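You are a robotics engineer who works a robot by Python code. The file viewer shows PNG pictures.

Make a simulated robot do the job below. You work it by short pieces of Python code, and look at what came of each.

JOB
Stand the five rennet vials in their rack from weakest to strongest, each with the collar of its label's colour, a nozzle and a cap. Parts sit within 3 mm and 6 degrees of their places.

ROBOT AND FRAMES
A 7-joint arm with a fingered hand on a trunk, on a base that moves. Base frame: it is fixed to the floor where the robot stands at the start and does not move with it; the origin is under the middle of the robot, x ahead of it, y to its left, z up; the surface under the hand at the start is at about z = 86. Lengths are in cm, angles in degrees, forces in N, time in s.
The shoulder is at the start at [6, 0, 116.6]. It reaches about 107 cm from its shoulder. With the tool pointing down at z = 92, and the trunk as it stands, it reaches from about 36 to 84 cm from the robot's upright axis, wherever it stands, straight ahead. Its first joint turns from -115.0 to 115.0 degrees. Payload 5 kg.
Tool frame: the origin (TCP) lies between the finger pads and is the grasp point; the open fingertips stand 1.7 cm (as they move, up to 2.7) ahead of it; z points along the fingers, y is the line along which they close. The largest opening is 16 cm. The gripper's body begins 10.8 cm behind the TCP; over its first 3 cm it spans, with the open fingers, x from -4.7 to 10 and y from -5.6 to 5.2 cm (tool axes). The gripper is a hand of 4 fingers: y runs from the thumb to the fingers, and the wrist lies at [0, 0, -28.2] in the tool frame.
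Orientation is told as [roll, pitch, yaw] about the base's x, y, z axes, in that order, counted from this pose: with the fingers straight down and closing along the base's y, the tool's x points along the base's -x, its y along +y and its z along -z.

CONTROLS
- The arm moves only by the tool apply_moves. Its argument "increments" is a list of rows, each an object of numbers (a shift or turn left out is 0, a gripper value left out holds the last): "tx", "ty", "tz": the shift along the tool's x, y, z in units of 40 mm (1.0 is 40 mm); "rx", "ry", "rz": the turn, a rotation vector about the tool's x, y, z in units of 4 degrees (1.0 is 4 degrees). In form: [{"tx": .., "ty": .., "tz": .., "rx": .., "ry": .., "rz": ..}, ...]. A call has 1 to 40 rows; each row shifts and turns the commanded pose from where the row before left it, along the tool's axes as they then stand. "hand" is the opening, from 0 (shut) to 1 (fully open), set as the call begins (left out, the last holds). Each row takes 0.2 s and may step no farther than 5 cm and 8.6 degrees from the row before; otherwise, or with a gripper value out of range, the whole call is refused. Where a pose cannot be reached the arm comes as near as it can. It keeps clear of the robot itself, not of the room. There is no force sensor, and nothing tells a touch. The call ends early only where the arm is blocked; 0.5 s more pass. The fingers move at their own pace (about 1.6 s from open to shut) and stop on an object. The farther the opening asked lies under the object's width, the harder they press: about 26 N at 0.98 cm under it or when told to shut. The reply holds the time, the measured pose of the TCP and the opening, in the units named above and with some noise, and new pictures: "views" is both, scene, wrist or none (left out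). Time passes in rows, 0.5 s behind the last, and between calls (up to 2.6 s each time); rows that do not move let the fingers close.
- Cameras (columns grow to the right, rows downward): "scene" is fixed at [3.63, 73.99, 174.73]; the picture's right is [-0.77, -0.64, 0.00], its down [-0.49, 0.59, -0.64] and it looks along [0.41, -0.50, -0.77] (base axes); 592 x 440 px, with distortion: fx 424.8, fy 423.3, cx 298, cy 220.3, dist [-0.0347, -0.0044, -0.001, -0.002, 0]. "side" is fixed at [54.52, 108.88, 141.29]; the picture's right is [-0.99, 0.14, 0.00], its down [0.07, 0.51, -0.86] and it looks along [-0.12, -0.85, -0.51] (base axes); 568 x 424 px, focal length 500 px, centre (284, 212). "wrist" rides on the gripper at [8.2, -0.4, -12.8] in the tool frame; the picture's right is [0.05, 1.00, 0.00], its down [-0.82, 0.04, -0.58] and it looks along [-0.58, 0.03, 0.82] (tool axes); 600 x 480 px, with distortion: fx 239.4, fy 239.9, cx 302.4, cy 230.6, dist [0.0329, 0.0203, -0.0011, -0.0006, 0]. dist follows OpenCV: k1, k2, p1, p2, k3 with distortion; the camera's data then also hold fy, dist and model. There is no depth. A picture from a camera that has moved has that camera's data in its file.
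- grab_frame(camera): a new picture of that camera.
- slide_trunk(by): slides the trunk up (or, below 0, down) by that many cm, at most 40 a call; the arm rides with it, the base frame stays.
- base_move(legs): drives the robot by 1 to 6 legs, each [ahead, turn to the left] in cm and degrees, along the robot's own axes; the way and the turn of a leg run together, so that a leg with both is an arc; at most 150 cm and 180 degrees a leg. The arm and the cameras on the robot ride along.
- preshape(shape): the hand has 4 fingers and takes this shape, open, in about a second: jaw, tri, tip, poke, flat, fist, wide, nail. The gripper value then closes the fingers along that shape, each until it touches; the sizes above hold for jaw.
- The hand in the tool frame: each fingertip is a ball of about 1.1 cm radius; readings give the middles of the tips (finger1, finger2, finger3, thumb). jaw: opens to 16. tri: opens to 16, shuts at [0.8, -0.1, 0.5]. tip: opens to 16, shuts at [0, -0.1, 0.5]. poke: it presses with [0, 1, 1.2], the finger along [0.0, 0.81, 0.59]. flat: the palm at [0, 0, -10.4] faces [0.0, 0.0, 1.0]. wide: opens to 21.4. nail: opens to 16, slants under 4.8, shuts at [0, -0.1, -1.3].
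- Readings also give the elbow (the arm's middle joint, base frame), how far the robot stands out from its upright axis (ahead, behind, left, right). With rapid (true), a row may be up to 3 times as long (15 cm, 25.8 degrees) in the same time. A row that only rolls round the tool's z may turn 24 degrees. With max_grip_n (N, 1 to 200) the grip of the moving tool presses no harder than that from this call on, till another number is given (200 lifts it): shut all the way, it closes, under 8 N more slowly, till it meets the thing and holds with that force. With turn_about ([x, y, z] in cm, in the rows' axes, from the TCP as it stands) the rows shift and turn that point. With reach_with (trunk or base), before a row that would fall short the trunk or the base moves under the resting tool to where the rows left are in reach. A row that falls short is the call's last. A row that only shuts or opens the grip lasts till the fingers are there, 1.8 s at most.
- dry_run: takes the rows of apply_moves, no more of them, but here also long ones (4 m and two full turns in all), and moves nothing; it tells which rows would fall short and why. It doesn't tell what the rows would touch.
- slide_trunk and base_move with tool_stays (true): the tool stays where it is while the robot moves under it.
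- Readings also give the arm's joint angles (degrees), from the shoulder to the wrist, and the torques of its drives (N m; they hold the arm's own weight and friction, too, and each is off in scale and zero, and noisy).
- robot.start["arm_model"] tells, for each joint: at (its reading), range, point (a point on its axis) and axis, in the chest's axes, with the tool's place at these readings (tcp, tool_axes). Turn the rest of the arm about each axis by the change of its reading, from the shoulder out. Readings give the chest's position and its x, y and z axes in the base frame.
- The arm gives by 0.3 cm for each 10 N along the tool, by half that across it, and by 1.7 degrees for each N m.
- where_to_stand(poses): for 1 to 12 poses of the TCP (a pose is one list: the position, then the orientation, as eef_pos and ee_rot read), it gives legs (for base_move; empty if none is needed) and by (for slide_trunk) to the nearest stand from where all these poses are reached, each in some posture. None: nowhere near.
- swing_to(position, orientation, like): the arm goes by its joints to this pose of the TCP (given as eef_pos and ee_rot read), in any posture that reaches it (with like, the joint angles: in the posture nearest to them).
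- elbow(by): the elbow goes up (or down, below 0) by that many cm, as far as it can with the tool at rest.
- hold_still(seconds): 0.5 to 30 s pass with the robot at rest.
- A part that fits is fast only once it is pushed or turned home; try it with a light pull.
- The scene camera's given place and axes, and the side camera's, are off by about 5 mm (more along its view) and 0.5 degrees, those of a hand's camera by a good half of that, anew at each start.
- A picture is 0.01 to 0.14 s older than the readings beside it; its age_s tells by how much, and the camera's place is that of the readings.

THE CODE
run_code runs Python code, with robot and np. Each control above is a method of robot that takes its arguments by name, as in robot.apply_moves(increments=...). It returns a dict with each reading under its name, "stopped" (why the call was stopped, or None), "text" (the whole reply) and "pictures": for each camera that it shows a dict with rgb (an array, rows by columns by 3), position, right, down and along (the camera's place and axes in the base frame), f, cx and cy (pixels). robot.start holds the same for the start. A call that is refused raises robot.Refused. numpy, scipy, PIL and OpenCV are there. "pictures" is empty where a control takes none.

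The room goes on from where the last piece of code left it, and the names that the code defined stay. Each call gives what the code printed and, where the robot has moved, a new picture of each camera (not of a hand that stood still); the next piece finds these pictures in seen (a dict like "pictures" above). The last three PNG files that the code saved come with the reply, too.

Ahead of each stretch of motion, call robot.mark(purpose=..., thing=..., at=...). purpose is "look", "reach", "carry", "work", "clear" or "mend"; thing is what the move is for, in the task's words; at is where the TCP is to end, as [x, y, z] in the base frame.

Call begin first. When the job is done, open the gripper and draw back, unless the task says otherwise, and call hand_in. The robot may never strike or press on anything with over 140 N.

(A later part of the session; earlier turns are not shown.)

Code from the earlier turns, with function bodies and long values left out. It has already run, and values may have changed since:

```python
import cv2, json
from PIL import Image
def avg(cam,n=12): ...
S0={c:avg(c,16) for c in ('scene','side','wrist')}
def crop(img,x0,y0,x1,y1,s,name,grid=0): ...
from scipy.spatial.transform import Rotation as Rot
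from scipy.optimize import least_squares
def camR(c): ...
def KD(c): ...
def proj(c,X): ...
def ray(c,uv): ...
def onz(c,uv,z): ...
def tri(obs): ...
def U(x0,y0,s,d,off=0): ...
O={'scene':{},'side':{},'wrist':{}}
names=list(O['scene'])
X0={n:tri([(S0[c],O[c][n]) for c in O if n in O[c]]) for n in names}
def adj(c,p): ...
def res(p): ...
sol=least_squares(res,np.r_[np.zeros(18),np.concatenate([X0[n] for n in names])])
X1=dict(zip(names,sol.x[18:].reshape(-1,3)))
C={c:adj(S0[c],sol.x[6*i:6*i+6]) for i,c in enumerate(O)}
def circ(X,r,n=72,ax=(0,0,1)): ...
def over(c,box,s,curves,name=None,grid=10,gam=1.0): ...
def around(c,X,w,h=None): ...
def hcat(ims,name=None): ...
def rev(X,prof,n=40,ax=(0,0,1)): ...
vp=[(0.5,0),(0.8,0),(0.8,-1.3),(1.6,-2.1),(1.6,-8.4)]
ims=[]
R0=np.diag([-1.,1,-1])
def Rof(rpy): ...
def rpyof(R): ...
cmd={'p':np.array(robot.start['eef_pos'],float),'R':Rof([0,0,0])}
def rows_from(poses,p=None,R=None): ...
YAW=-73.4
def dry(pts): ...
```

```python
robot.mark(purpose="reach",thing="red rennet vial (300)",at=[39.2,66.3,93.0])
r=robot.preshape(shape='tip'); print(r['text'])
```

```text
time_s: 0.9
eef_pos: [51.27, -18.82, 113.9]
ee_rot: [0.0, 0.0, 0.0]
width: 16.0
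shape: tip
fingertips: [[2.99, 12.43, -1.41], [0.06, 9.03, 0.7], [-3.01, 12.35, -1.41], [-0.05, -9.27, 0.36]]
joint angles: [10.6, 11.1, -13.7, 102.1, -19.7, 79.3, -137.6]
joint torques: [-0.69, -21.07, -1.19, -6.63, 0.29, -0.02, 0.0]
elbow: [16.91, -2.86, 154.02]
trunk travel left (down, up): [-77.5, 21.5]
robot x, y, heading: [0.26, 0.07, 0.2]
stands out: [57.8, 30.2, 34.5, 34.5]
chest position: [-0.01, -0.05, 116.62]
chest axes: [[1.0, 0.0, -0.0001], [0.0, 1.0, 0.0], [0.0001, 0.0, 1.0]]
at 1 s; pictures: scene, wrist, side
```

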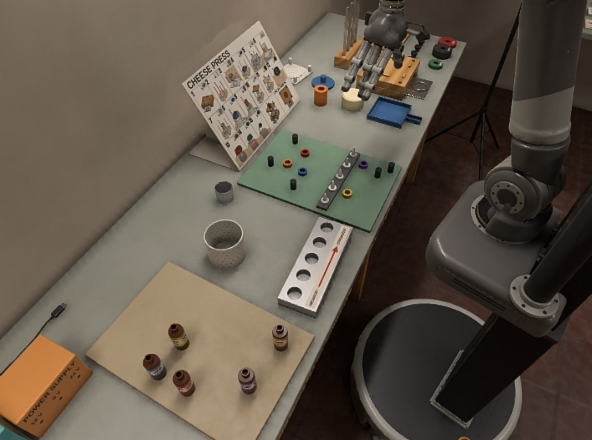

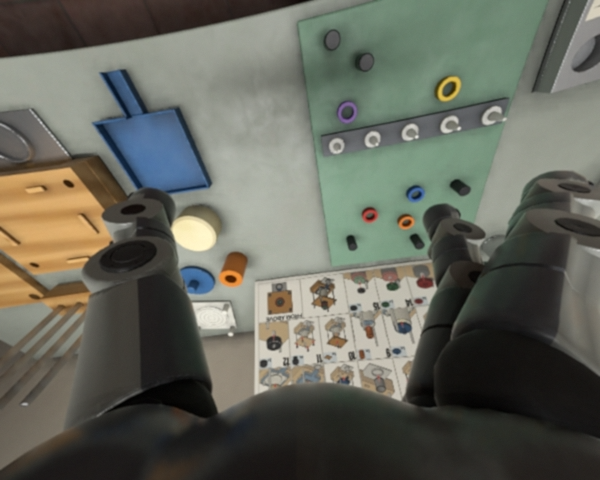

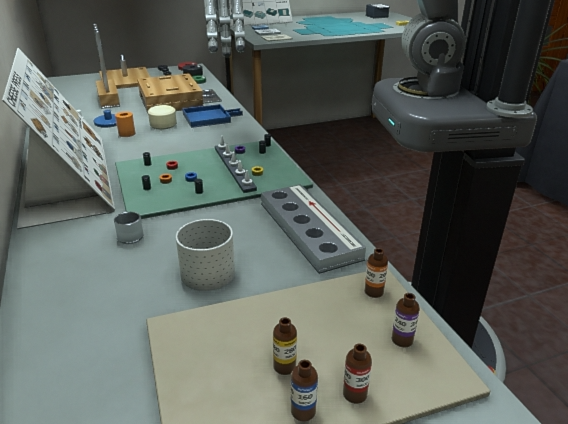

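```python
from scipy.spatial.transform import Slerp
LOG=[];last={}
def pathposes(wps,v=4.0,w=7.0,blend=4.0,acc=1.2,vend=None):
    """wps: list of (pos,R); rounded corners, eased speed; v cm/row, w deg/row"""
    P=[cmd['p']]+[np.array(p,float) for p,_ in wps]; Rs=[cmd['R']]+[R for _,R in wps]
    pts=[P[0]];us=[0.]
    for i in range(1,len(P)):
        a=P[i]-P[i-1];la=np.linalg.norm(a)
        if i<len(P)-1:
            b=P[i+1]-P[i];lb=np.linalg.norm(b); bl=blend[i-1] if hasattr(blend,'__len__') else blend
            d=min(bl,la*(1 if i==1 else .5),lb*(1 if i==len(P)-2 else .5)); fa=d/max(la,1e-9);fb=d/max(lb,1e-9)
            A=P[i]-a*fa;B=P[i]+b*fb
            for t in np.linspace(0,1,21):
                pts.append((1-t)**2*A+2*t*(1-t)*P[i]+t*t*B); us.append((1-t)**2*(i-fa)+2*t*(1-t)*i+t*t*(i+fb))
        else: pts.append(P[i]);us.append(float(i))
    pts=np.array(pts);us=np.array(us)+np.arange(len(us))*1e-9
    uu=np.linspace(0,len(P)-1,1500); pp=np.c_[[np.interp(uu,us,pts[:,k]) for k in range(3)]].T; pp[-1]=P[-1]
    rr=Slerp(np.arange(len(P)),Rot.from_matrix(np.array(Rs)))(uu)
    dl=np.linalg.norm(np.diff(pp,axis=0),axis=1); da=np.degrees((rr[:-1].inv()*rr[1:]).magnitude())
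    s=np.r_[0,np.cumsum(np.maximum(dl,da*v/w)+1e-9)];L=s[-1]
    ss=np.linspace(0,L,2001);sm=(ss[1:]+ss[:-1])/2; ae=vend or acc
    vel=np.minimum(v,np.minimum(np.sqrt(2*acc*sm),np.sqrt(2*ae*(L-sm))))
    T=np.r_[0,np.cumsum(np.diff(ss)/vel)];n=max(1,int(np.ceil(T[-1])))
    sk=np.interp(np.arange(1,n+1)*T[-1]/n,T,ss);uk=np.interp(sk,s,uu);uk[-1]=len(P)-1
    Rk=Slerp(np.arange(len(P)),Rot.from_matrix(np.array(Rs)))(uk).as_matrix()
    return [(np.array([np.interp(u,uu,pp[:,k]) for k in range(3)]),R) for u,R in zip(uk,Rk)]
def run(poses,hand=None,show=True,**kw):
    global last
    rows=rows_from(poses)
    if hand is not None: kw['hand']=float(hand)
    r=robot.apply_moves(increments=rows,**kw); last=r
    cmd['p'],cmd['R']=np.array(poses[-1][0],float),poses[-1][1]
    LOG.append((cmd['p'].copy(),cmd['R'].copy(),{k:v for k,v in r.items() if k!='pictures'}))
    if show: print(len(rows),'rows t',r['time_s'],'cmd',cmd['p'],rpyof(cmd['R']),'read',r['eef_pos'],r['ee_rot'],'w',r['width'],'stop',r['stopped'],'\n   tips',r['fingertips'][1],r['fingertips'][3],'tq',r['joint torques'],'q',r['joint angles'])
    if r['stopped']: print(r['text'])
    return r
def go(wps,hand=None,v=4.0,w=7.0,blend=4.0,acc=1.2,vend=None,**kw): return run(pathposes(wps,v,w,blend,acc,vend),hand,**kw)
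def grip(h,**kw): return run([(cmd['p'],cmd['R'])],h,**kw)
V={}
def snap(tag,n=6,cams=('wrist','scene','side')):
    V[tag]={c:avg(c,n) for c in cams}; V[tag]['p']=np.array(last['eef_pos'],float); V[tag]['R']=Rof(last['ee_rot']); V[tag]['cp']=cmd['p'].copy(); V[tag]['cR']=cmd['R'].copy(); V[tag]['tips']=np.array(last['fingertips']); return V[tag]
last=r; snap('start')
go([((44.5,28,107),Rof([0,0,-6]))],hand=5.6/16)
snap('rack0')
crop(V['rack0']['wrist']['rgb'],0,0,600,300,2,'a.png',20);
```

```text
16 rows t 4.5 cmd [ 44.5  28.  107. ] [ 0.  0. -6.] read [44.54, 27.94, 107.11] [-0.4, 0.1, -5.8] w 5.63 stop None 
   tips [-0.04, 3.93, 0.59] [-0.01, -4.1, 0.43] tq [0.2, -22.13, -0.07, -5.93, 0.33, -0.21, -0.02] q [-25.1, 13.4, 12.4, 110.0, -21.9, 67.1, -63.3]
at 5 s; pictures: scene, wrist, side, a.png
```

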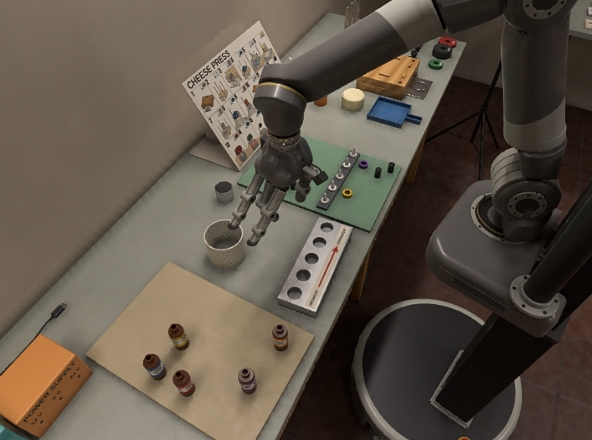

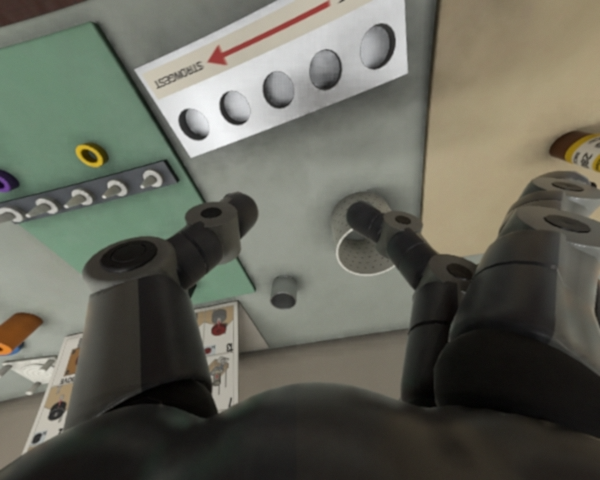

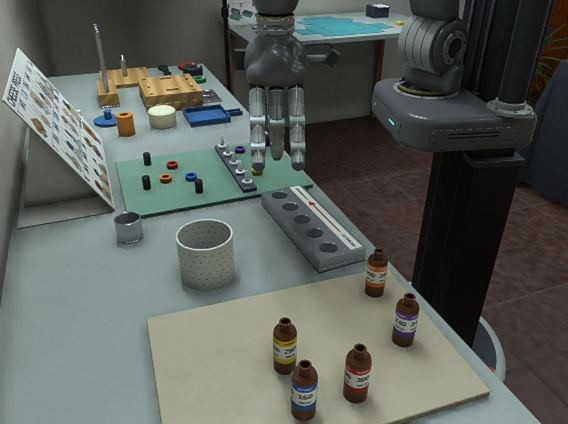

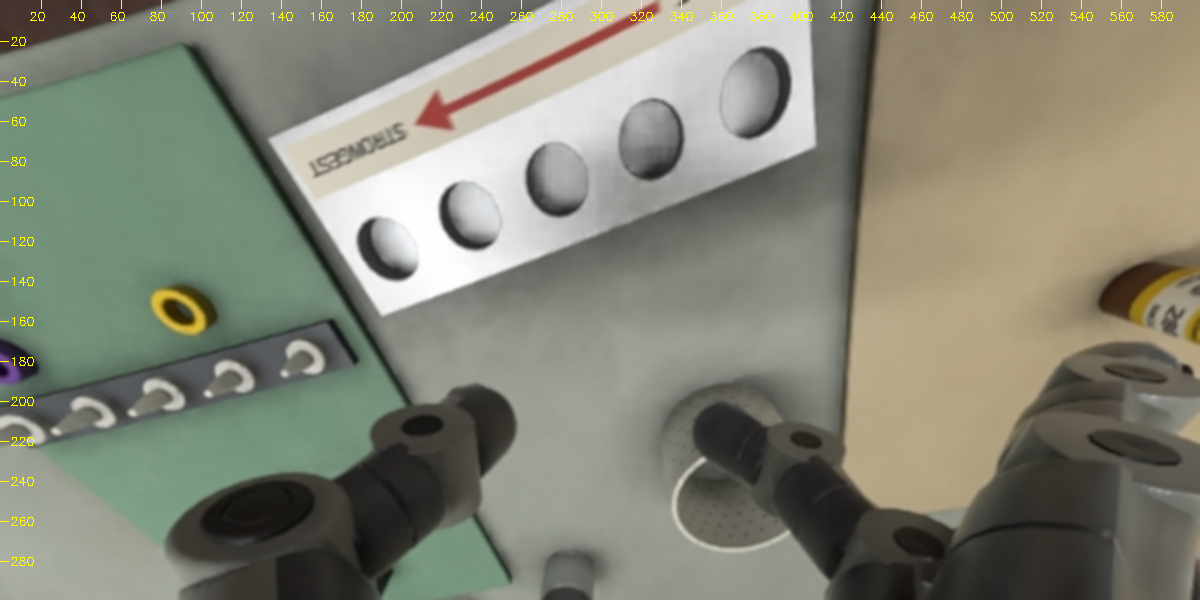

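```python
from scipy.ndimage import map_coordinates, gaussian_filter1d
def edgepts(c,curve,tang,win=3.0,pol=0,ch=None,mins=3):
    """curve: Nx3 points, tang: Nx3 tangent. returns edge px, ok mask, strength"""
    img=c['rgb'].astype(float)
    if ch is not None: img=(img@np.array(ch,float))[...,None]
    p=proj(c,curve); t=proj(c,curve+tang*.01)-p; t/=np.linalg.norm(t,axis=1)[:,None]; n=np.c_[-t[:,1],t[:,0]]
    s=np.arange(-win-1,win+1.001,.125)
    q=p[:,None]+n[:,None]*s[None,:,None]
    pr=np.stack([map_coordinates(img[...,k],[q[...,1],q[...,0]],order=3,mode='nearest') for k in range(img.shape[2])],-1)
    g=gaussian_filter1d(pr,4,axis=1,order=1)*8
    m=np.linalg.norm(g,axis=2)/np.sqrt(img.shape[2]) if pol==0 else pol*g.mean(2)
    mm=m.copy(); mm[:,np.abs(s)>win]=-1e9
    i=mm.argmax(1); k=np.arange(len(p)); st=m[k,i]
    ok=(np.abs(s[i])<win-.1)&(st>mins)&(p[:,0]>2)&(p[:,1]>2)&(p[:,0]<img.shape[1]-3)&(p[:,1]<img.shape[0]-3)
    a,b,d=m[k,i-1],st,m[k,i+1]; off=s[i]+.125*np.clip(.5*(a-d)/np.minimum(a-2*b+d,-1e-9),-.5,.5)
    return p+n*off[:,None],ok,st
def cedge(c,X,r,win=3,pol=0,ch=None,arc=None,n=60,mins=3):
    """pol=+1: brighter outside; arc=(dir_deg,half) in base azimuth"""
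    th=np.linspace(0,2*np.pi,n,endpoint=False) if arc is None else np.radians(np.concatenate([np.linspace(a-h,a+h,max(3,int(n*h/180))) for a,h in np.atleast_2d(arc)]))
    e=np.c_[np.cos(th),np.sin(th),0*th]; cur=np.array(X)+r*e; tg=np.c_[-np.sin(th),np.cos(th),0*th]
    p=proj(c,cur);t=proj(c,cur+tg*.01)-p; o=proj(c,cur+e*.01)-p
    if np.mean(-t[:,1]*o[:,0]+t[:,0]*o[:,1])<0: tg=-tg
    q,ok,st=edgepts(c,cur,tg,win,pol,ch,mins); return q[ok]
def cres(c,q,X,r):
    """pixel-ish residual of edge px q to horizontal circle"""
    P=np.atleast_2d(onz(c,q,X[2])); d=P[:,:2]-X[:2]; e=d/np.linalg.norm(d,axis=1)[:,None]
    on=np.c_[X[:2]+r*e,np.full(len(e),X[2])]; p=proj(c,on); t=proj(c,on+.01*np.c_[-e[:,1],e[:,0],0*e[:,0]])-p; t/=np.linalg.norm(t,axis=1)[:,None]
    return (q-p)[:,0]*-t[:,1]+(q-p)[:,1]*t[:,0]
def fitc(c,X,r,free='xyr',wins=(4,2.5,1.5),**kw):
    X=np.array(X,float)
    for win in wins:
        q=cedge(c,X,r,win,**kw); idx=['xyzr'.index(k) for k in free]
        def f(p):
            v=np.r_[X,r];v[idx]=p; return cres(c,q,v[:3],v[3])
        s=least_squares(f,np.r_[X,r][idx],loss='cauchy',f_scale=.3); v=np.r_[X,r];v[idx]=s.x;X,r=v[:3],v[3]
    return X,r,q,np.median(np.abs(s.fun))
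np.set_printoptions(precision=3)
w=V['rack0']['wrist']; cs=[]
EO=[]  # edge observations: (view, name, px)
for n,uv in zip(('h5','h4','h3','h2','h1'),((193,123),(234.5,107),(278,89),(325,69),(377,45))):
    X,r,q,e=fitc(w,onz(w,uv,89.04),1.68,pol=1); print(n,X,round(r,3),len(q),round(e,2),X-X1[n]); cs.append(circ(X,r,40)); EO.append(('rack0',n,q))
over(w,(160,10,410,150),5,cs,'a.png');
print(V['rack0']['R'].T@(w['position']-V['rack0']['p']),V['rack0']['R'].T@camR(w))
w0=V['start']['wrist'];print(V['start']['R'].T@(w0['position']-V['start']['p']),V['start']['R'].T@camR(w0))
```

```text
h5 [42.148 15.236 89.04 ] 1.724 60 0.11 [-0.22   0.089  0.004]
h4 [40.614 20.441 89.04 ] 1.739 60 0.15 [-0.242  0.164  0.003]
h3 [39.089 25.599 89.04 ] 1.737 60 0.12 [-0.212  0.121  0.006]
h2 [37.582 30.71  89.04 ] 1.73 60 0.08 [-0.174  0.099  0.004]
h1 [36.071 35.857 89.04 ] 1.736 60 0.21 [-0.148  0.065  0.002]
[  8.141  -0.31  -12.664] [[ 0.051 -0.815 -0.577]
 [ 0.999  0.04   0.031]
 [-0.002 -0.578  0.816]]
[  8.25  -0.37 -12.83] [[ 0.052 -0.814 -0.578]
 [ 0.999  0.043  0.029]
 [ 0.001 -0.579  0.816]]
at 5 s; pictures: a.png
```

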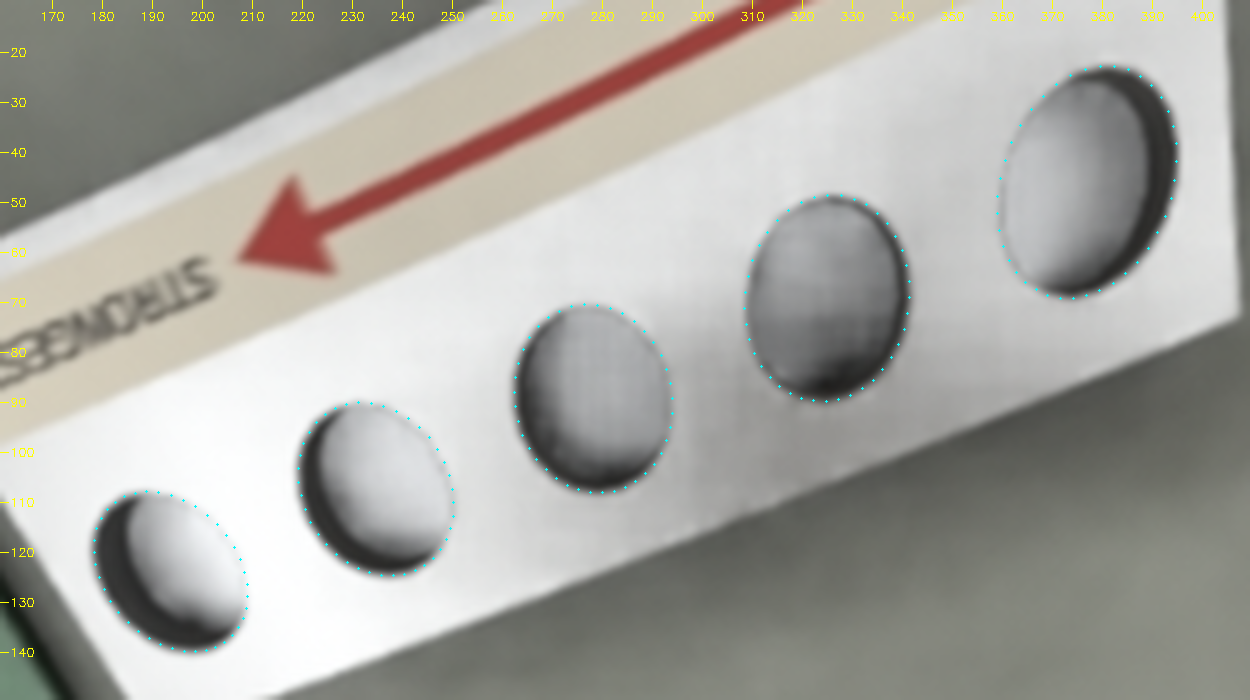

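```python
m=tri([(C['scene'],(223.5,233.5)),(C['side'],(205,234.5))]); print('mould rim',m, np.linalg.norm(onz(C['side'],(176.5,235),m[2])-m))
print('cup rim',tri([(C['scene'],(223.5,186.5)),(C['side'],(127,218))]))
TC=(V['start']['R'].T@(w0['position']-V['start']['p']),V['start']['R'].T@camR(w0))
def toolof(c):
    R=camR(c)@TC[1].T; return c['position']-R@TC[0],R
print(toolof(w)[0],rpyof(toolof(w)[1]))
r=go([((39.2,66.3,103),Rof([0,0,-10])),((39.2,66.3,98.5),Rof([0,0,-10]))],views='wrist')
wp=r['pictures']['wrist'];print(toolof(wp)[0],rpyof(toolof(wp)[1]))
w=snap('pre_red')['wrist'];print(toolof(w)[0],rpyof(toolof(w)[1]))
over(w,(150,60,500,330),3.5,sum([rev(X1[n],vp) for n in X1 if n[0]=='v'],[]),'a.png',gam=.7);
```

```text
mould rim [57.926 36.418 94.252] 4.662516148940501
cup rim [73.006 22.585 90.22 ]
[ 44.639  28.017 106.933] [-0.226  0.182 -5.875]
14 rows t 7.7 cmd [39.2 66.3 98.5] [  0.   0. -10.] read [39.01, 66.35, 98.57] [0.0, 0.0, -9.7] w 5.63 stop None 
   tips [-0.04, 3.93, 0.59] [-0.01, -4.1, 0.43] tq [-0.42, -41.26, 1.12, -6.6, 0.33, -0.24, 0.04] q [-59.0, 59.5, 11.6, 46.0, -36.8, 89.8, -39.2]
[39.103 66.414 98.449] [-0.075  0.215 -9.787]
[39.103 66.414 98.449] [-0.075  0.215 -9.787]
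at 8 s; pictures: scene, wrist, side, a.png
```

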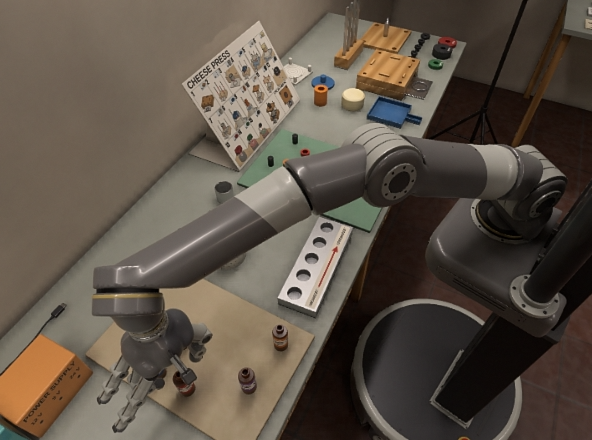

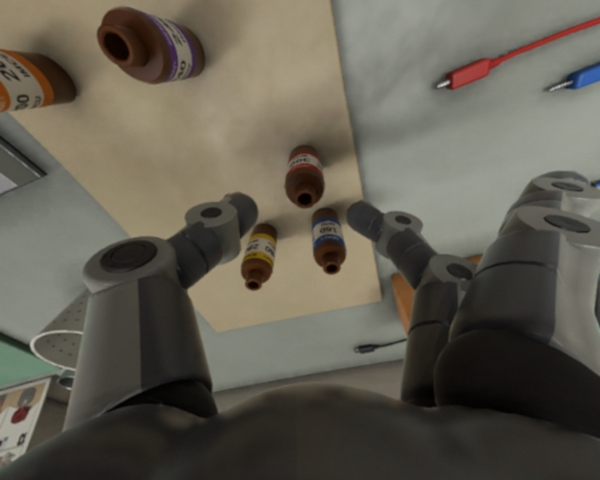

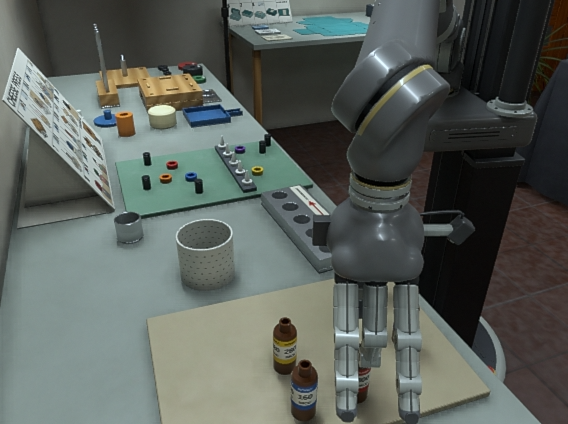

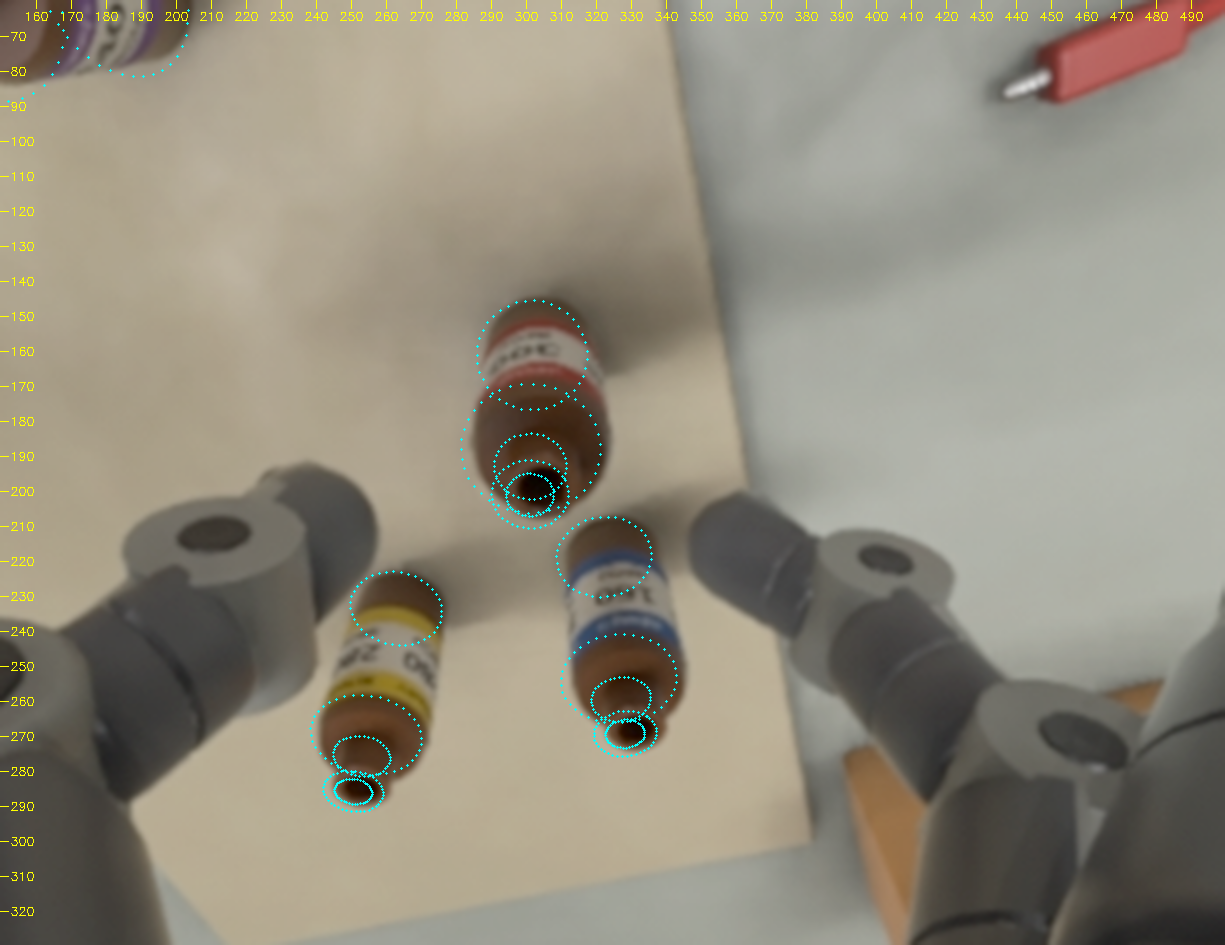

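```python
def sph(c,X,r,n=48):
    d=np.array(X)-c['position'];L=np.linalg.norm(d)
    return circ(c['position']+d*(1-r*r/L/L),r*np.sqrt(1-r*r/L/L),n,d)
def toolcam(c,T=None):
    T=T or TC; d=dict(c); d['position']=T[0]; d['right'],d['down'],d['along']=T[1].T; return d
ims=[]
for t in('rack0','pre_red'):
    v=V[t];tc=toolcam(v['wrist'])
    ims.append(over(tc,(205,175,405,250),6,[sph(tc,v['tips'][1],1.1),sph(tc,v['tips'][3],1.3)],gam=.7))
Image.fromarray(np.vstack(ims)).save('a.png')
g=(255*(w['rgb']/255.)**.7).astype(np.uint8)
hcat([crop(g,90,0,215,95,7,None),crop(g,0,40,85,120,7,None)],'b.png')
Image.fromarray(crop(g,235,140,355,295,7,None)[::-1,::-1]).save('c.png')
```

```text
at 8 s; pictures: a.png, b.png, c.png
```

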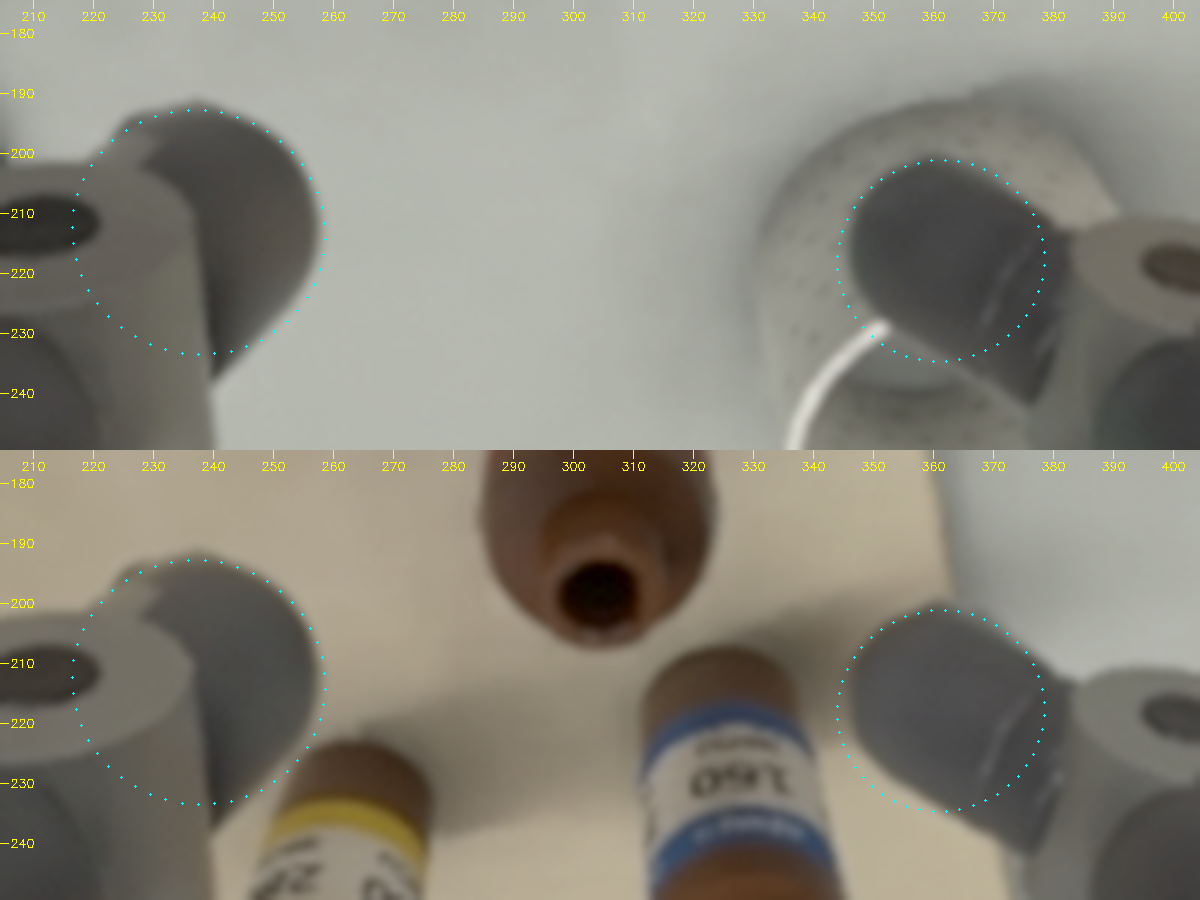

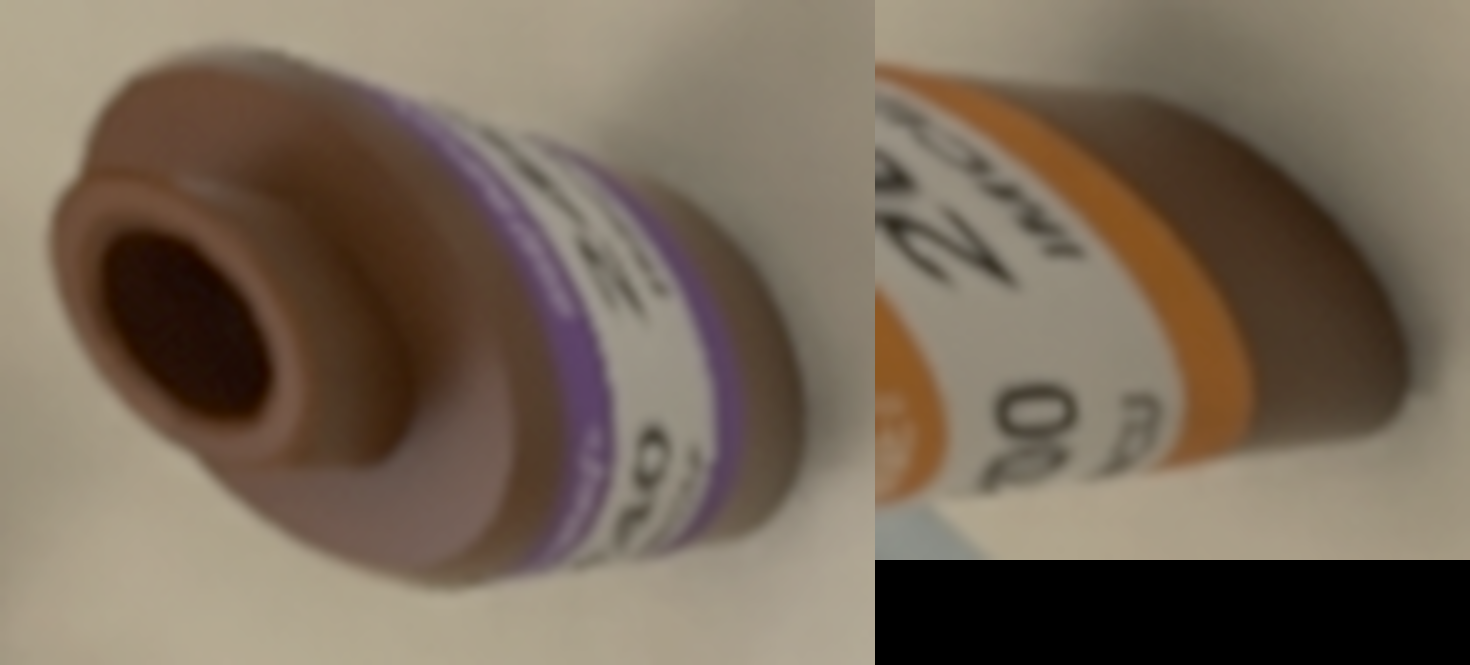

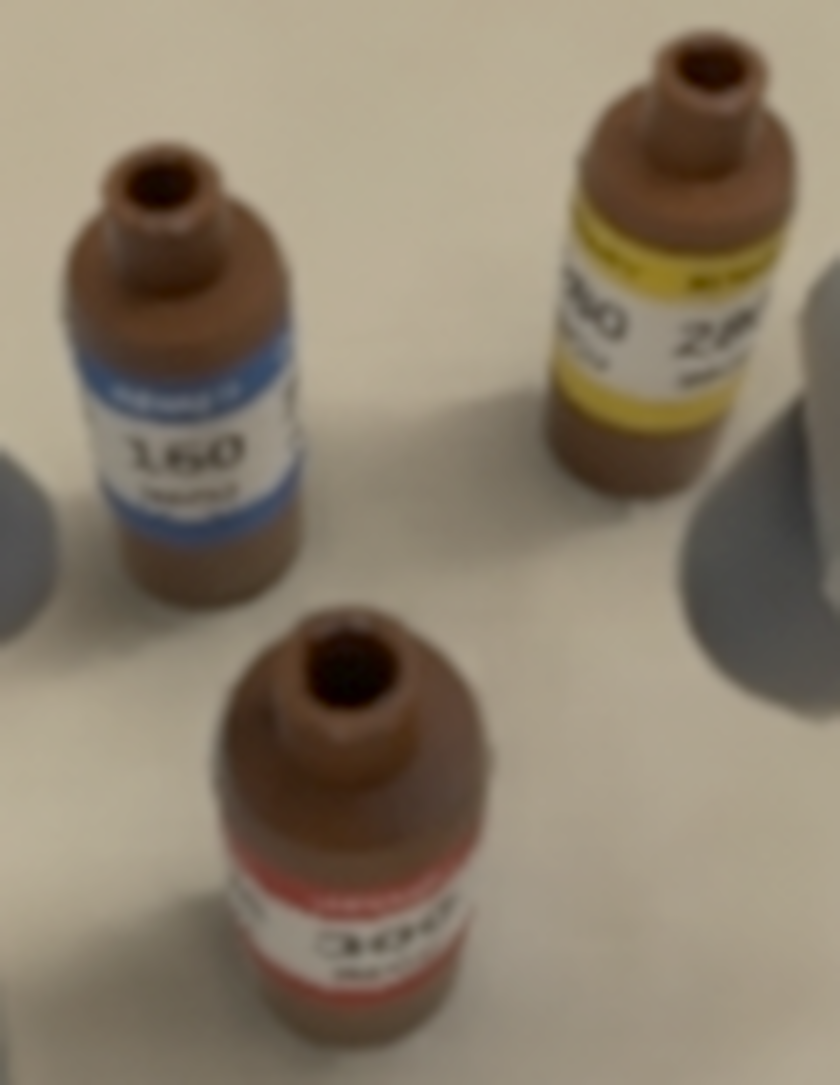

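```python
def frame(c,X,ax):
    ax=np.array(ax,float);ax/=np.linalg.norm(ax); d=c['position']-X; a=d-ax*(d@ax); D=np.linalg.norm(a); a/=D
    return ax,a,np.cross(ax,a),D
def feats(c,X,ax,F):
    """F items: ('c',r,dz,a0,a1,n,pol) arc, angles from the side facing the camera; ('l',r0,dz0,r1,dz1,side,n,pol) outline"""
    ax,a,b,D=frame(c,X,ax); out=[]
    for f in F:
        if f[0]=='c':
            _,r,dz,a0,a1,n,pol=f; th=np.radians(np.linspace(a0,a1,n)); e=np.outer(np.cos(th),a)+np.outer(np.sin(th),b)
            out.append((X+ax*dz+r*e,np.cross(ax,e),e,pol))
        else:
            _,r0,z0,r1,z1,sd,n,pol=f; k=(r1-r0)/(z1-z0); H=(c['position']-X)@ax
            th=sd*np.arccos(np.clip((r0+k*(H-z0))/D,-1,1)); e=np.cos(th)*a+np.sin(th)*b
            t=np.linspace(0,1,n)[:,None]; A=X+ax*z0+r0*e;B=X+ax*z1+r1*e
            out.append((A+(B-A)*t,np.tile((B-A)/np.linalg.norm(B-A),(n,1)),np.tile(e,(n,1)),pol))
    return out
def findedges(c,fs,win,ch=None):
    Q=[];N=[];K=[]
    for pts,tg,e,pol in fs:
        p=proj(c,pts);t=proj(c,pts+.01*tg)-p;o=proj(c,pts+.01*e)-p
        sg=np.sign(-t[:,1]*o[:,0]+t[:,0]*o[:,1]); tg=tg*sg[:,None];t=t*sg[:,None]; t/=np.linalg.norm(t,axis=1)[:,None]
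        q,ok,st=edgepts(c,pts,tg,win,pol,ch,2); Q.append(q);N.append(np.c_[-t[:,1],t[:,0]]);K.append(ok)
    return np.vstack(Q),np.vstack(N),np.concatenate(K)
def fitm(cams,par,free,Ff,wins=(4,2.5,1.5),prior=None,ch=None):
    par=dict(par); cams=cams if isinstance(cams,list) else [cams]
    def fs(c,p): return feats(c,np.array([p['x'],p['y'],p['z']]),[p.get('ax',0),p.get('ay',0),1],Ff(p))
    p0=dict(par)
    for win in wins:
        E=[findedges(c,fs(c,par),win,ch) for c in cams]
        def f(v):
            p=dict(par);p.update(zip(free,v))
            r=[(((proj(c,np.vstack([x[0] for x in fs(c,p)]))-q)*n).sum(1))[ok] for c,(q,n,ok) in zip(cams,E)]
            if prior: r.append([(p[k]-p0[k])/s*.3 for k,s in prior.items()])
            return np.concatenate(r)
        s=least_squares(f,[par.get(k,0.) for k in free],loss='soft_l1' if win==wins[0] else 'cauchy',f_scale=.4); par.update(zip(free,s.x))
    par['res']=float(np.median(np.abs(s.fun))); par['n']=len(s.fun)
    return par,[[x[0] for x in fs(c,par)] for c in cams],E
def pp(p): return ' '.join(f'{k}={v:.3f}' for k,v in p.items())
def xyz(p): return np.array([p['x'],p['y'],p['z']])
def mk(X,**k): return dict(x=X[0],y=X[1],z=X[2],**k)
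def Fv(p): return [('c',p['rb'],0,0,345,24,1),('c',p['R'],-p['H'],-70,70,16,1),('l',p['R'],-p['H']+.2,p['R'],-p['H']+1.5,1,5,1),('l',p['R'],-p['H']+.2,p['R'],-p['H']+1.5,-1,5,1),('l',p['R'],-2.7,p['R'],-2.,1,5,1),('l',p['R'],-2.7,p['R'],-2.,-1,5,1)]
ims=[];VP={}
for n in('v_red','v_blue','v_yellow','v_purple'):
    p,cv,E=fitm(w,mk(X1[n]-[0,0,.15],rb=.5,R=1.55,H=8.25),['x','y','rb','R','H'],Fv); print(n,pp(p)); VP[n]=p
    ims.append(over(w,around(w,X1[n]-[0,0,3],30 if n!='v_purple' else 62,45),6,cv[0],gam=.7))
hcat(ims,'a.png')
for n in('v_red','v_blue','v_yellow','v_purple','v_orange'):
    p,cv,E=fitm([C['side'],C['scene']],mk(X1[n]-[0,0,.15],rb=.5,R=1.55,H=8.25),['x','y','z','rb','R','H'],Fv,wins=(2,1.5,1)); print(n,pp(p))
```

```text
v_red x=39.313 y=66.584 z=95.551 rb=0.626 R=1.642 H=8.698 res=0.131 n=50.000
v_blue x=46.523 y=68.216 z=95.551 rb=0.611 R=1.597 H=8.580 res=0.087 n=57.000
v_yellow x=47.800 y=60.613 z=95.558 rb=0.605 R=1.594 H=8.523 res=0.171 n=58.000
v_purple x=29.844 y=57.943 z=95.556 rb=0.526 R=1.394 H=9.207 res=0.337 n=37.000
v_red x=39.228 y=66.279 z=95.768 rb=0.561 R=1.578 H=8.361 res=0.156 n=115.000
v_blue x=46.316 y=67.895 z=95.775 rb=0.596 R=1.560 H=8.418 res=0.164 n=115.000
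v_yellow x=47.629 y=60.458 z=95.751 rb=0.587 R=1.566 H=8.374 res=0.109 n=112.000
v_purple x=29.869 y=57.913 z=95.722 rb=0.549 R=1.579 H=8.259 res=0.145 n=116.000
v_orange x=30.850 y=46.859 z=95.667 rb=0.490 R=1.571 H=8.234 res=0.141 n=118.000
at 8 s; pictures: a.png
```

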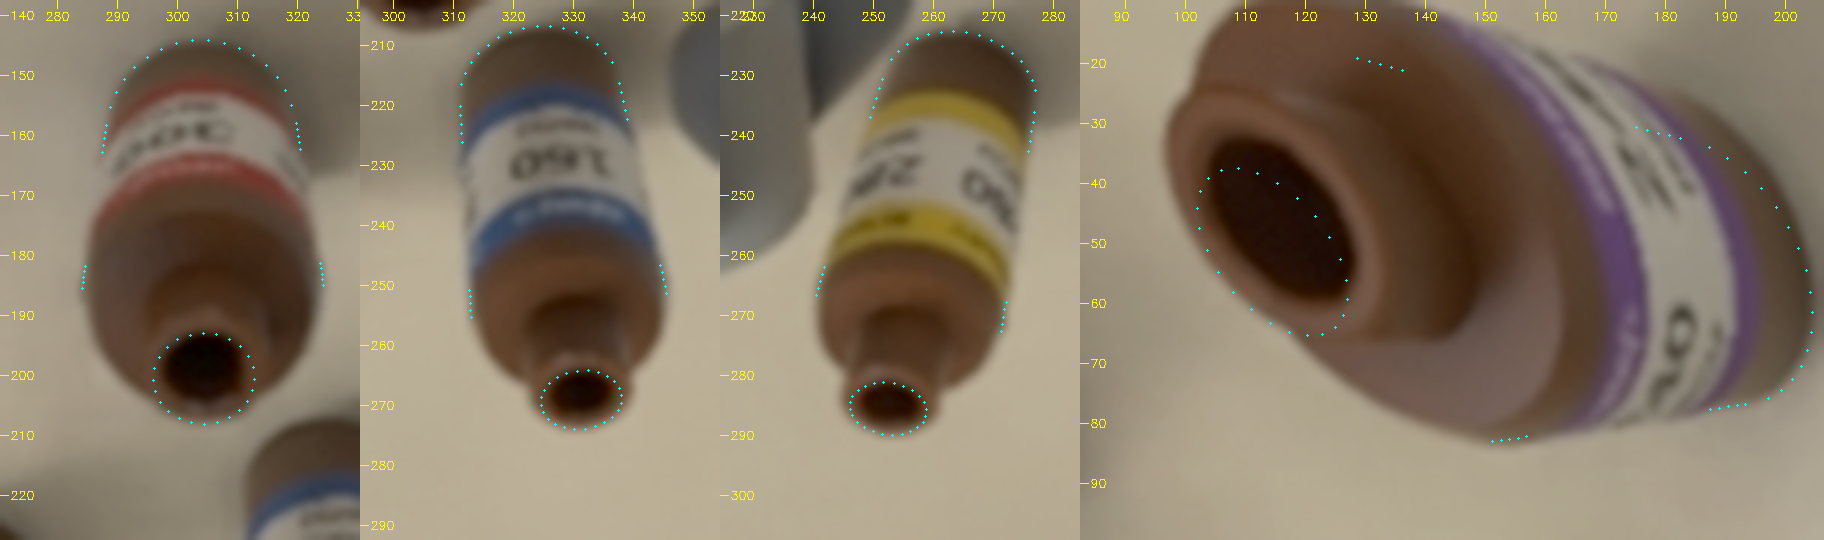

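```python
def Fv(p): return [('c',p['rb'],0,-110,110,16,1),('c',p['R'],-p['H'],-70,70,16,1),('l',p['R'],-p['H']+.2,p['R'],-p['H']+1.5,1,5,1),('l',p['R'],-p['H']+.2,p['R'],-p['H']+1.5,-1,5,1),('l',p['R'],-2.7,p['R'],-2.,1,5,1),('l',p['R'],-2.7,p['R'],-2.,-1,5,1)]
ims=[]
for n,uv in(('v_red',(304.3,198.6)),('v_blue',(331,268)),('v_yellow',(252.4,284.8)),('v_purple',(115.5,46.5))):
    X=onz(w,uv,95.5)
    p,cv,E=fitm(w,mk(X,rb=.5,R=1.6,H=8.4),['x','y','z','rb','H'],Fv,wins=(2,1.5,1.2)); print(n,pp(p)); VP[n]=p
    ims.append(over(w,around(w,X-[0,0,3],30 if n!='v_purple' else 68,45),6,cv[0]+rev(xyz(p),[(.8,0),(.8,-1.3),(1.6,-1.8)],20),gam=.7))
hcat(ims,'a.png')
tp,tR=toolof(w); print(tR.T@(xyz(VP['v_red'])-tp))
```

```text
v_red x=39.099 y=66.603 z=95.694 rb=0.507 R=1.600 H=8.212 res=0.098 n=46.000
v_blue x=46.478 y=68.222 z=95.449 rb=0.492 R=1.600 H=8.390 res=0.073 n=50.000
v_yellow x=47.881 y=60.577 z=95.523 rb=0.649 R=1.600 H=8.608 res=0.169 n=48.000
v_purple x=29.670 y=58.286 z=95.783 rb=0.513 R=1.600 H=8.002 res=0.157 n=52.000
[0.026 0.189 2.754]
at 8 s; pictures: a.png
```

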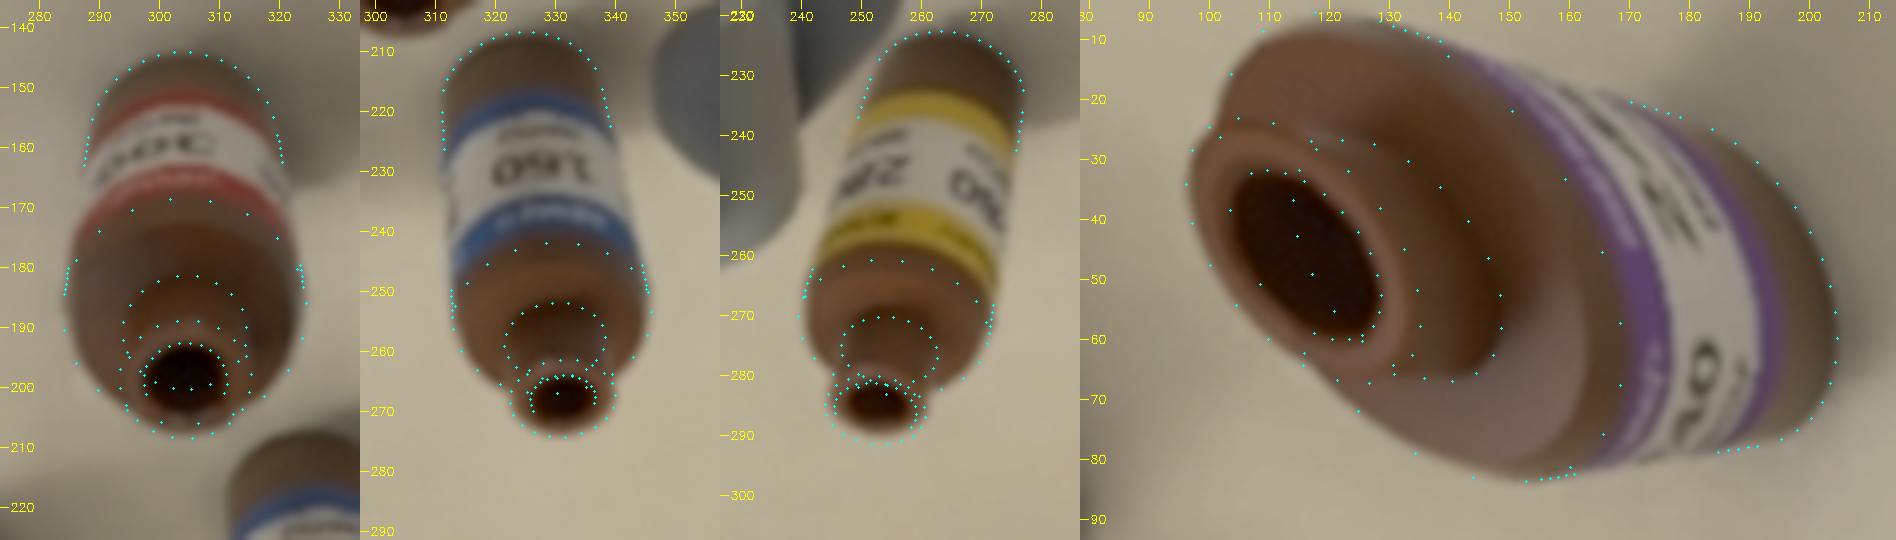

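```python
go([((39.3,66.48,92.9),Rof([0,0,-10]))],v=2.5,acc=.8)
w=snap('at_red')['wrist'];tp,tR=toolof(w);print(tp,rpyof(tR))
p,cv,E=fitm(w,mk([39.15,66.6,95.6],rb=.5,R=1.6,H=8.3),['x','y','z','rb','H'],Fv,wins=(3,1.5,1.2)); print(pp(p),tR.T@(xyz(p)-tp))
over(w,(230,150,380,300),7,cv[0],'a.png',gam=.7);
```

```text
6 rows t 9.2 cmd [39.3  66.48 92.9 ] [  0.   0. -10.] read [39.12, 66.51, 92.91] [-0.3, 0.2, -10.3] w 5.63 stop None 
   tips [-0.04, 3.93, 0.59] [-0.01, -4.1, 0.43] tq [-0.71, -41.63, 1.01, -6.81, 0.23, -0.28, 0.01] q [-58.6, 63.0, 11.9, 47.7, -35.2, 83.4, -35.9]
[39.25  66.505 92.84 ] [ -0.107   0.133 -10.268]
x=38.983 y=66.601 z=95.818 rb=0.535 R=1.600 H=8.126 res=0.130 n=47.000 [ 0.287  0.041 -2.977]
at 9 s; pictures: scene, wrist, side, a.png
```

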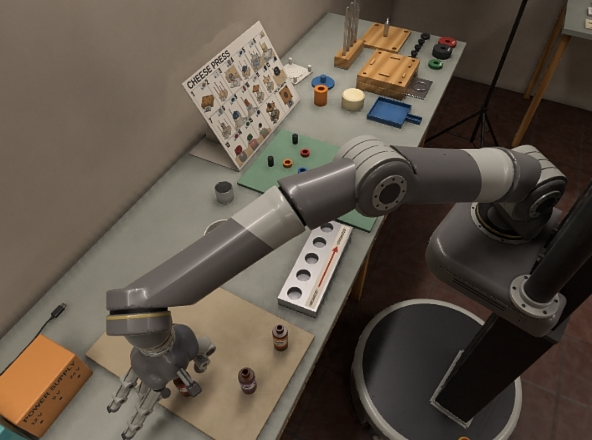

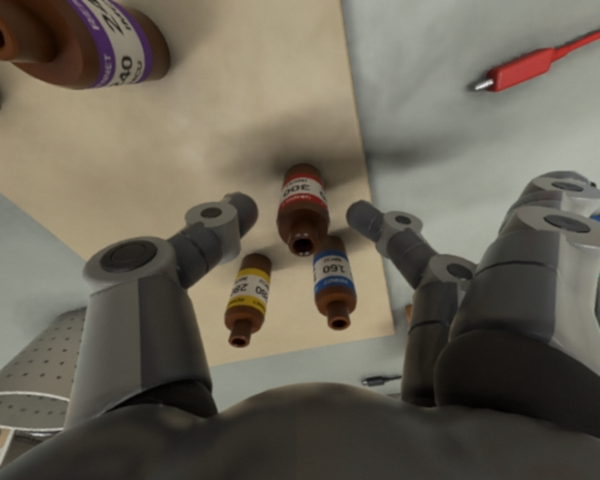

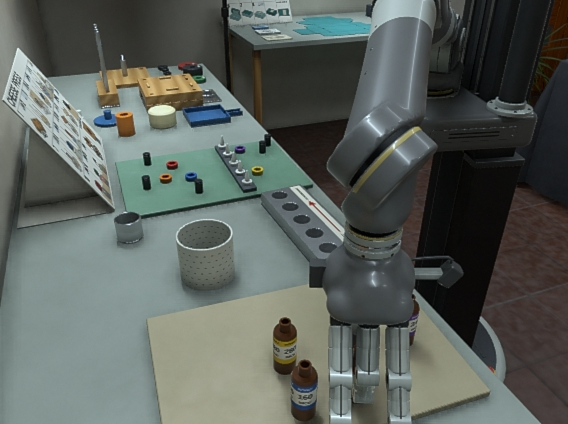

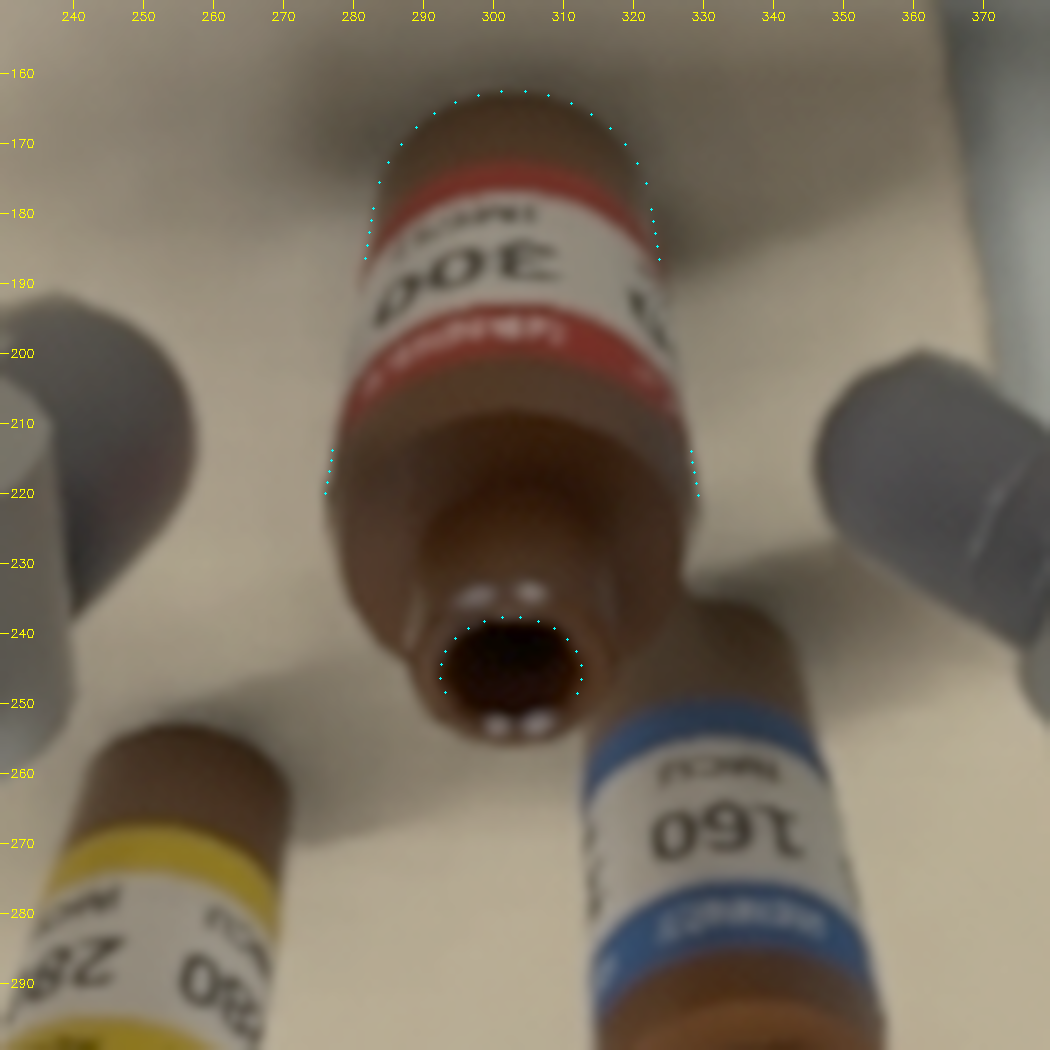

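```python
for n in('v_red','v_blue','v_yellow'):
    p0=dict(VP[n]);p0['rb']=.5
    p,cv,E=fitm([V['pre_red']['wrist'],w],p0,['x','y','z','rb','H','R'],Fv,wins=(2,1.5,1.2)); print(n,pp(p),tR.T@(xyz(p)-tp)); VP[n]=p
```

```text
v_red x=39.245 y=66.576 z=95.457 rb=0.534 R=1.645 H=8.372 res=0.196 n=93.000 [ 0.024  0.063 -2.617]
v_blue x=46.229 y=68.211 z=95.722 rb=0.493 R=1.578 H=8.277 res=0.116 n=92.000 [-6.556  2.917 -2.902]
v_yellow x=47.421 y=60.747 z=95.802 rb=0.492 R=1.564 H=8.244 res=0.137 n=98.000 [-9.06  -4.216 -2.975]
at 9 s; pictures: none, as the robot has not moved
```

```python
grip(0,max_grip_n=14)
w=snap('grip_red')['wrist'];tp,tR=toolof(w);print(tp,rpyof(tR))
def Fh(p): return [('c',p['rb'],0,-110,110,16,1),('c',p['R'],-p['H'],-70,70,16,1),('l',p['R'],-p['H']+.2,p['R'],-p['H']+1.5,1,6,1),('l',p['R'],-p['H']+.2,p['R'],-p['H']+1.5,-1,6,1)]
p,cv,E=fitm(w,mk([39.1,66.6,95.7],rb=.51,R=1.6,H=8.25),['x','y','z','ax','ay'],Fh,wins=(3,1.5,1.2)); print(pp(p),tR.T@(xyz(p)-tp))
tc=toolcam(w)
hcat([over(V['at_red']['wrist'],(240,150,370,270),6,cv[0],gam=.7),over(w,(240,150,370,270),6,cv[0],gam=.7)],'a.png');
```

```text
1 rows t 11.1 cmd [39.3  66.48 92.9 ] [  0.   0. -10.] read [39.12, 66.52, 92.92] [-0.2, 0.2, -10.3] w 2.74 stop None 
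   tips [0.04, 2.39, 0.59] [0.0, -2.55, 0.35] tq [-0.73, -41.57, 1.22, -7.15, 0.24, -0.16, 0.0] q [-58.6, 62.9, 11.9, 47.8, -35.2, 83.3, -35.8]
[39.261 66.504 92.856] [ -0.072   0.093 -10.246]
x=38.967 y=66.601 z=95.846 rb=0.510 R=1.600 H=8.250 ax=-0.006 ay=0.014 res=0.217 n=38.000 [ 0.311  0.039 -2.989]
at 11 s; pictures: scene, wrist, side, a.png
```

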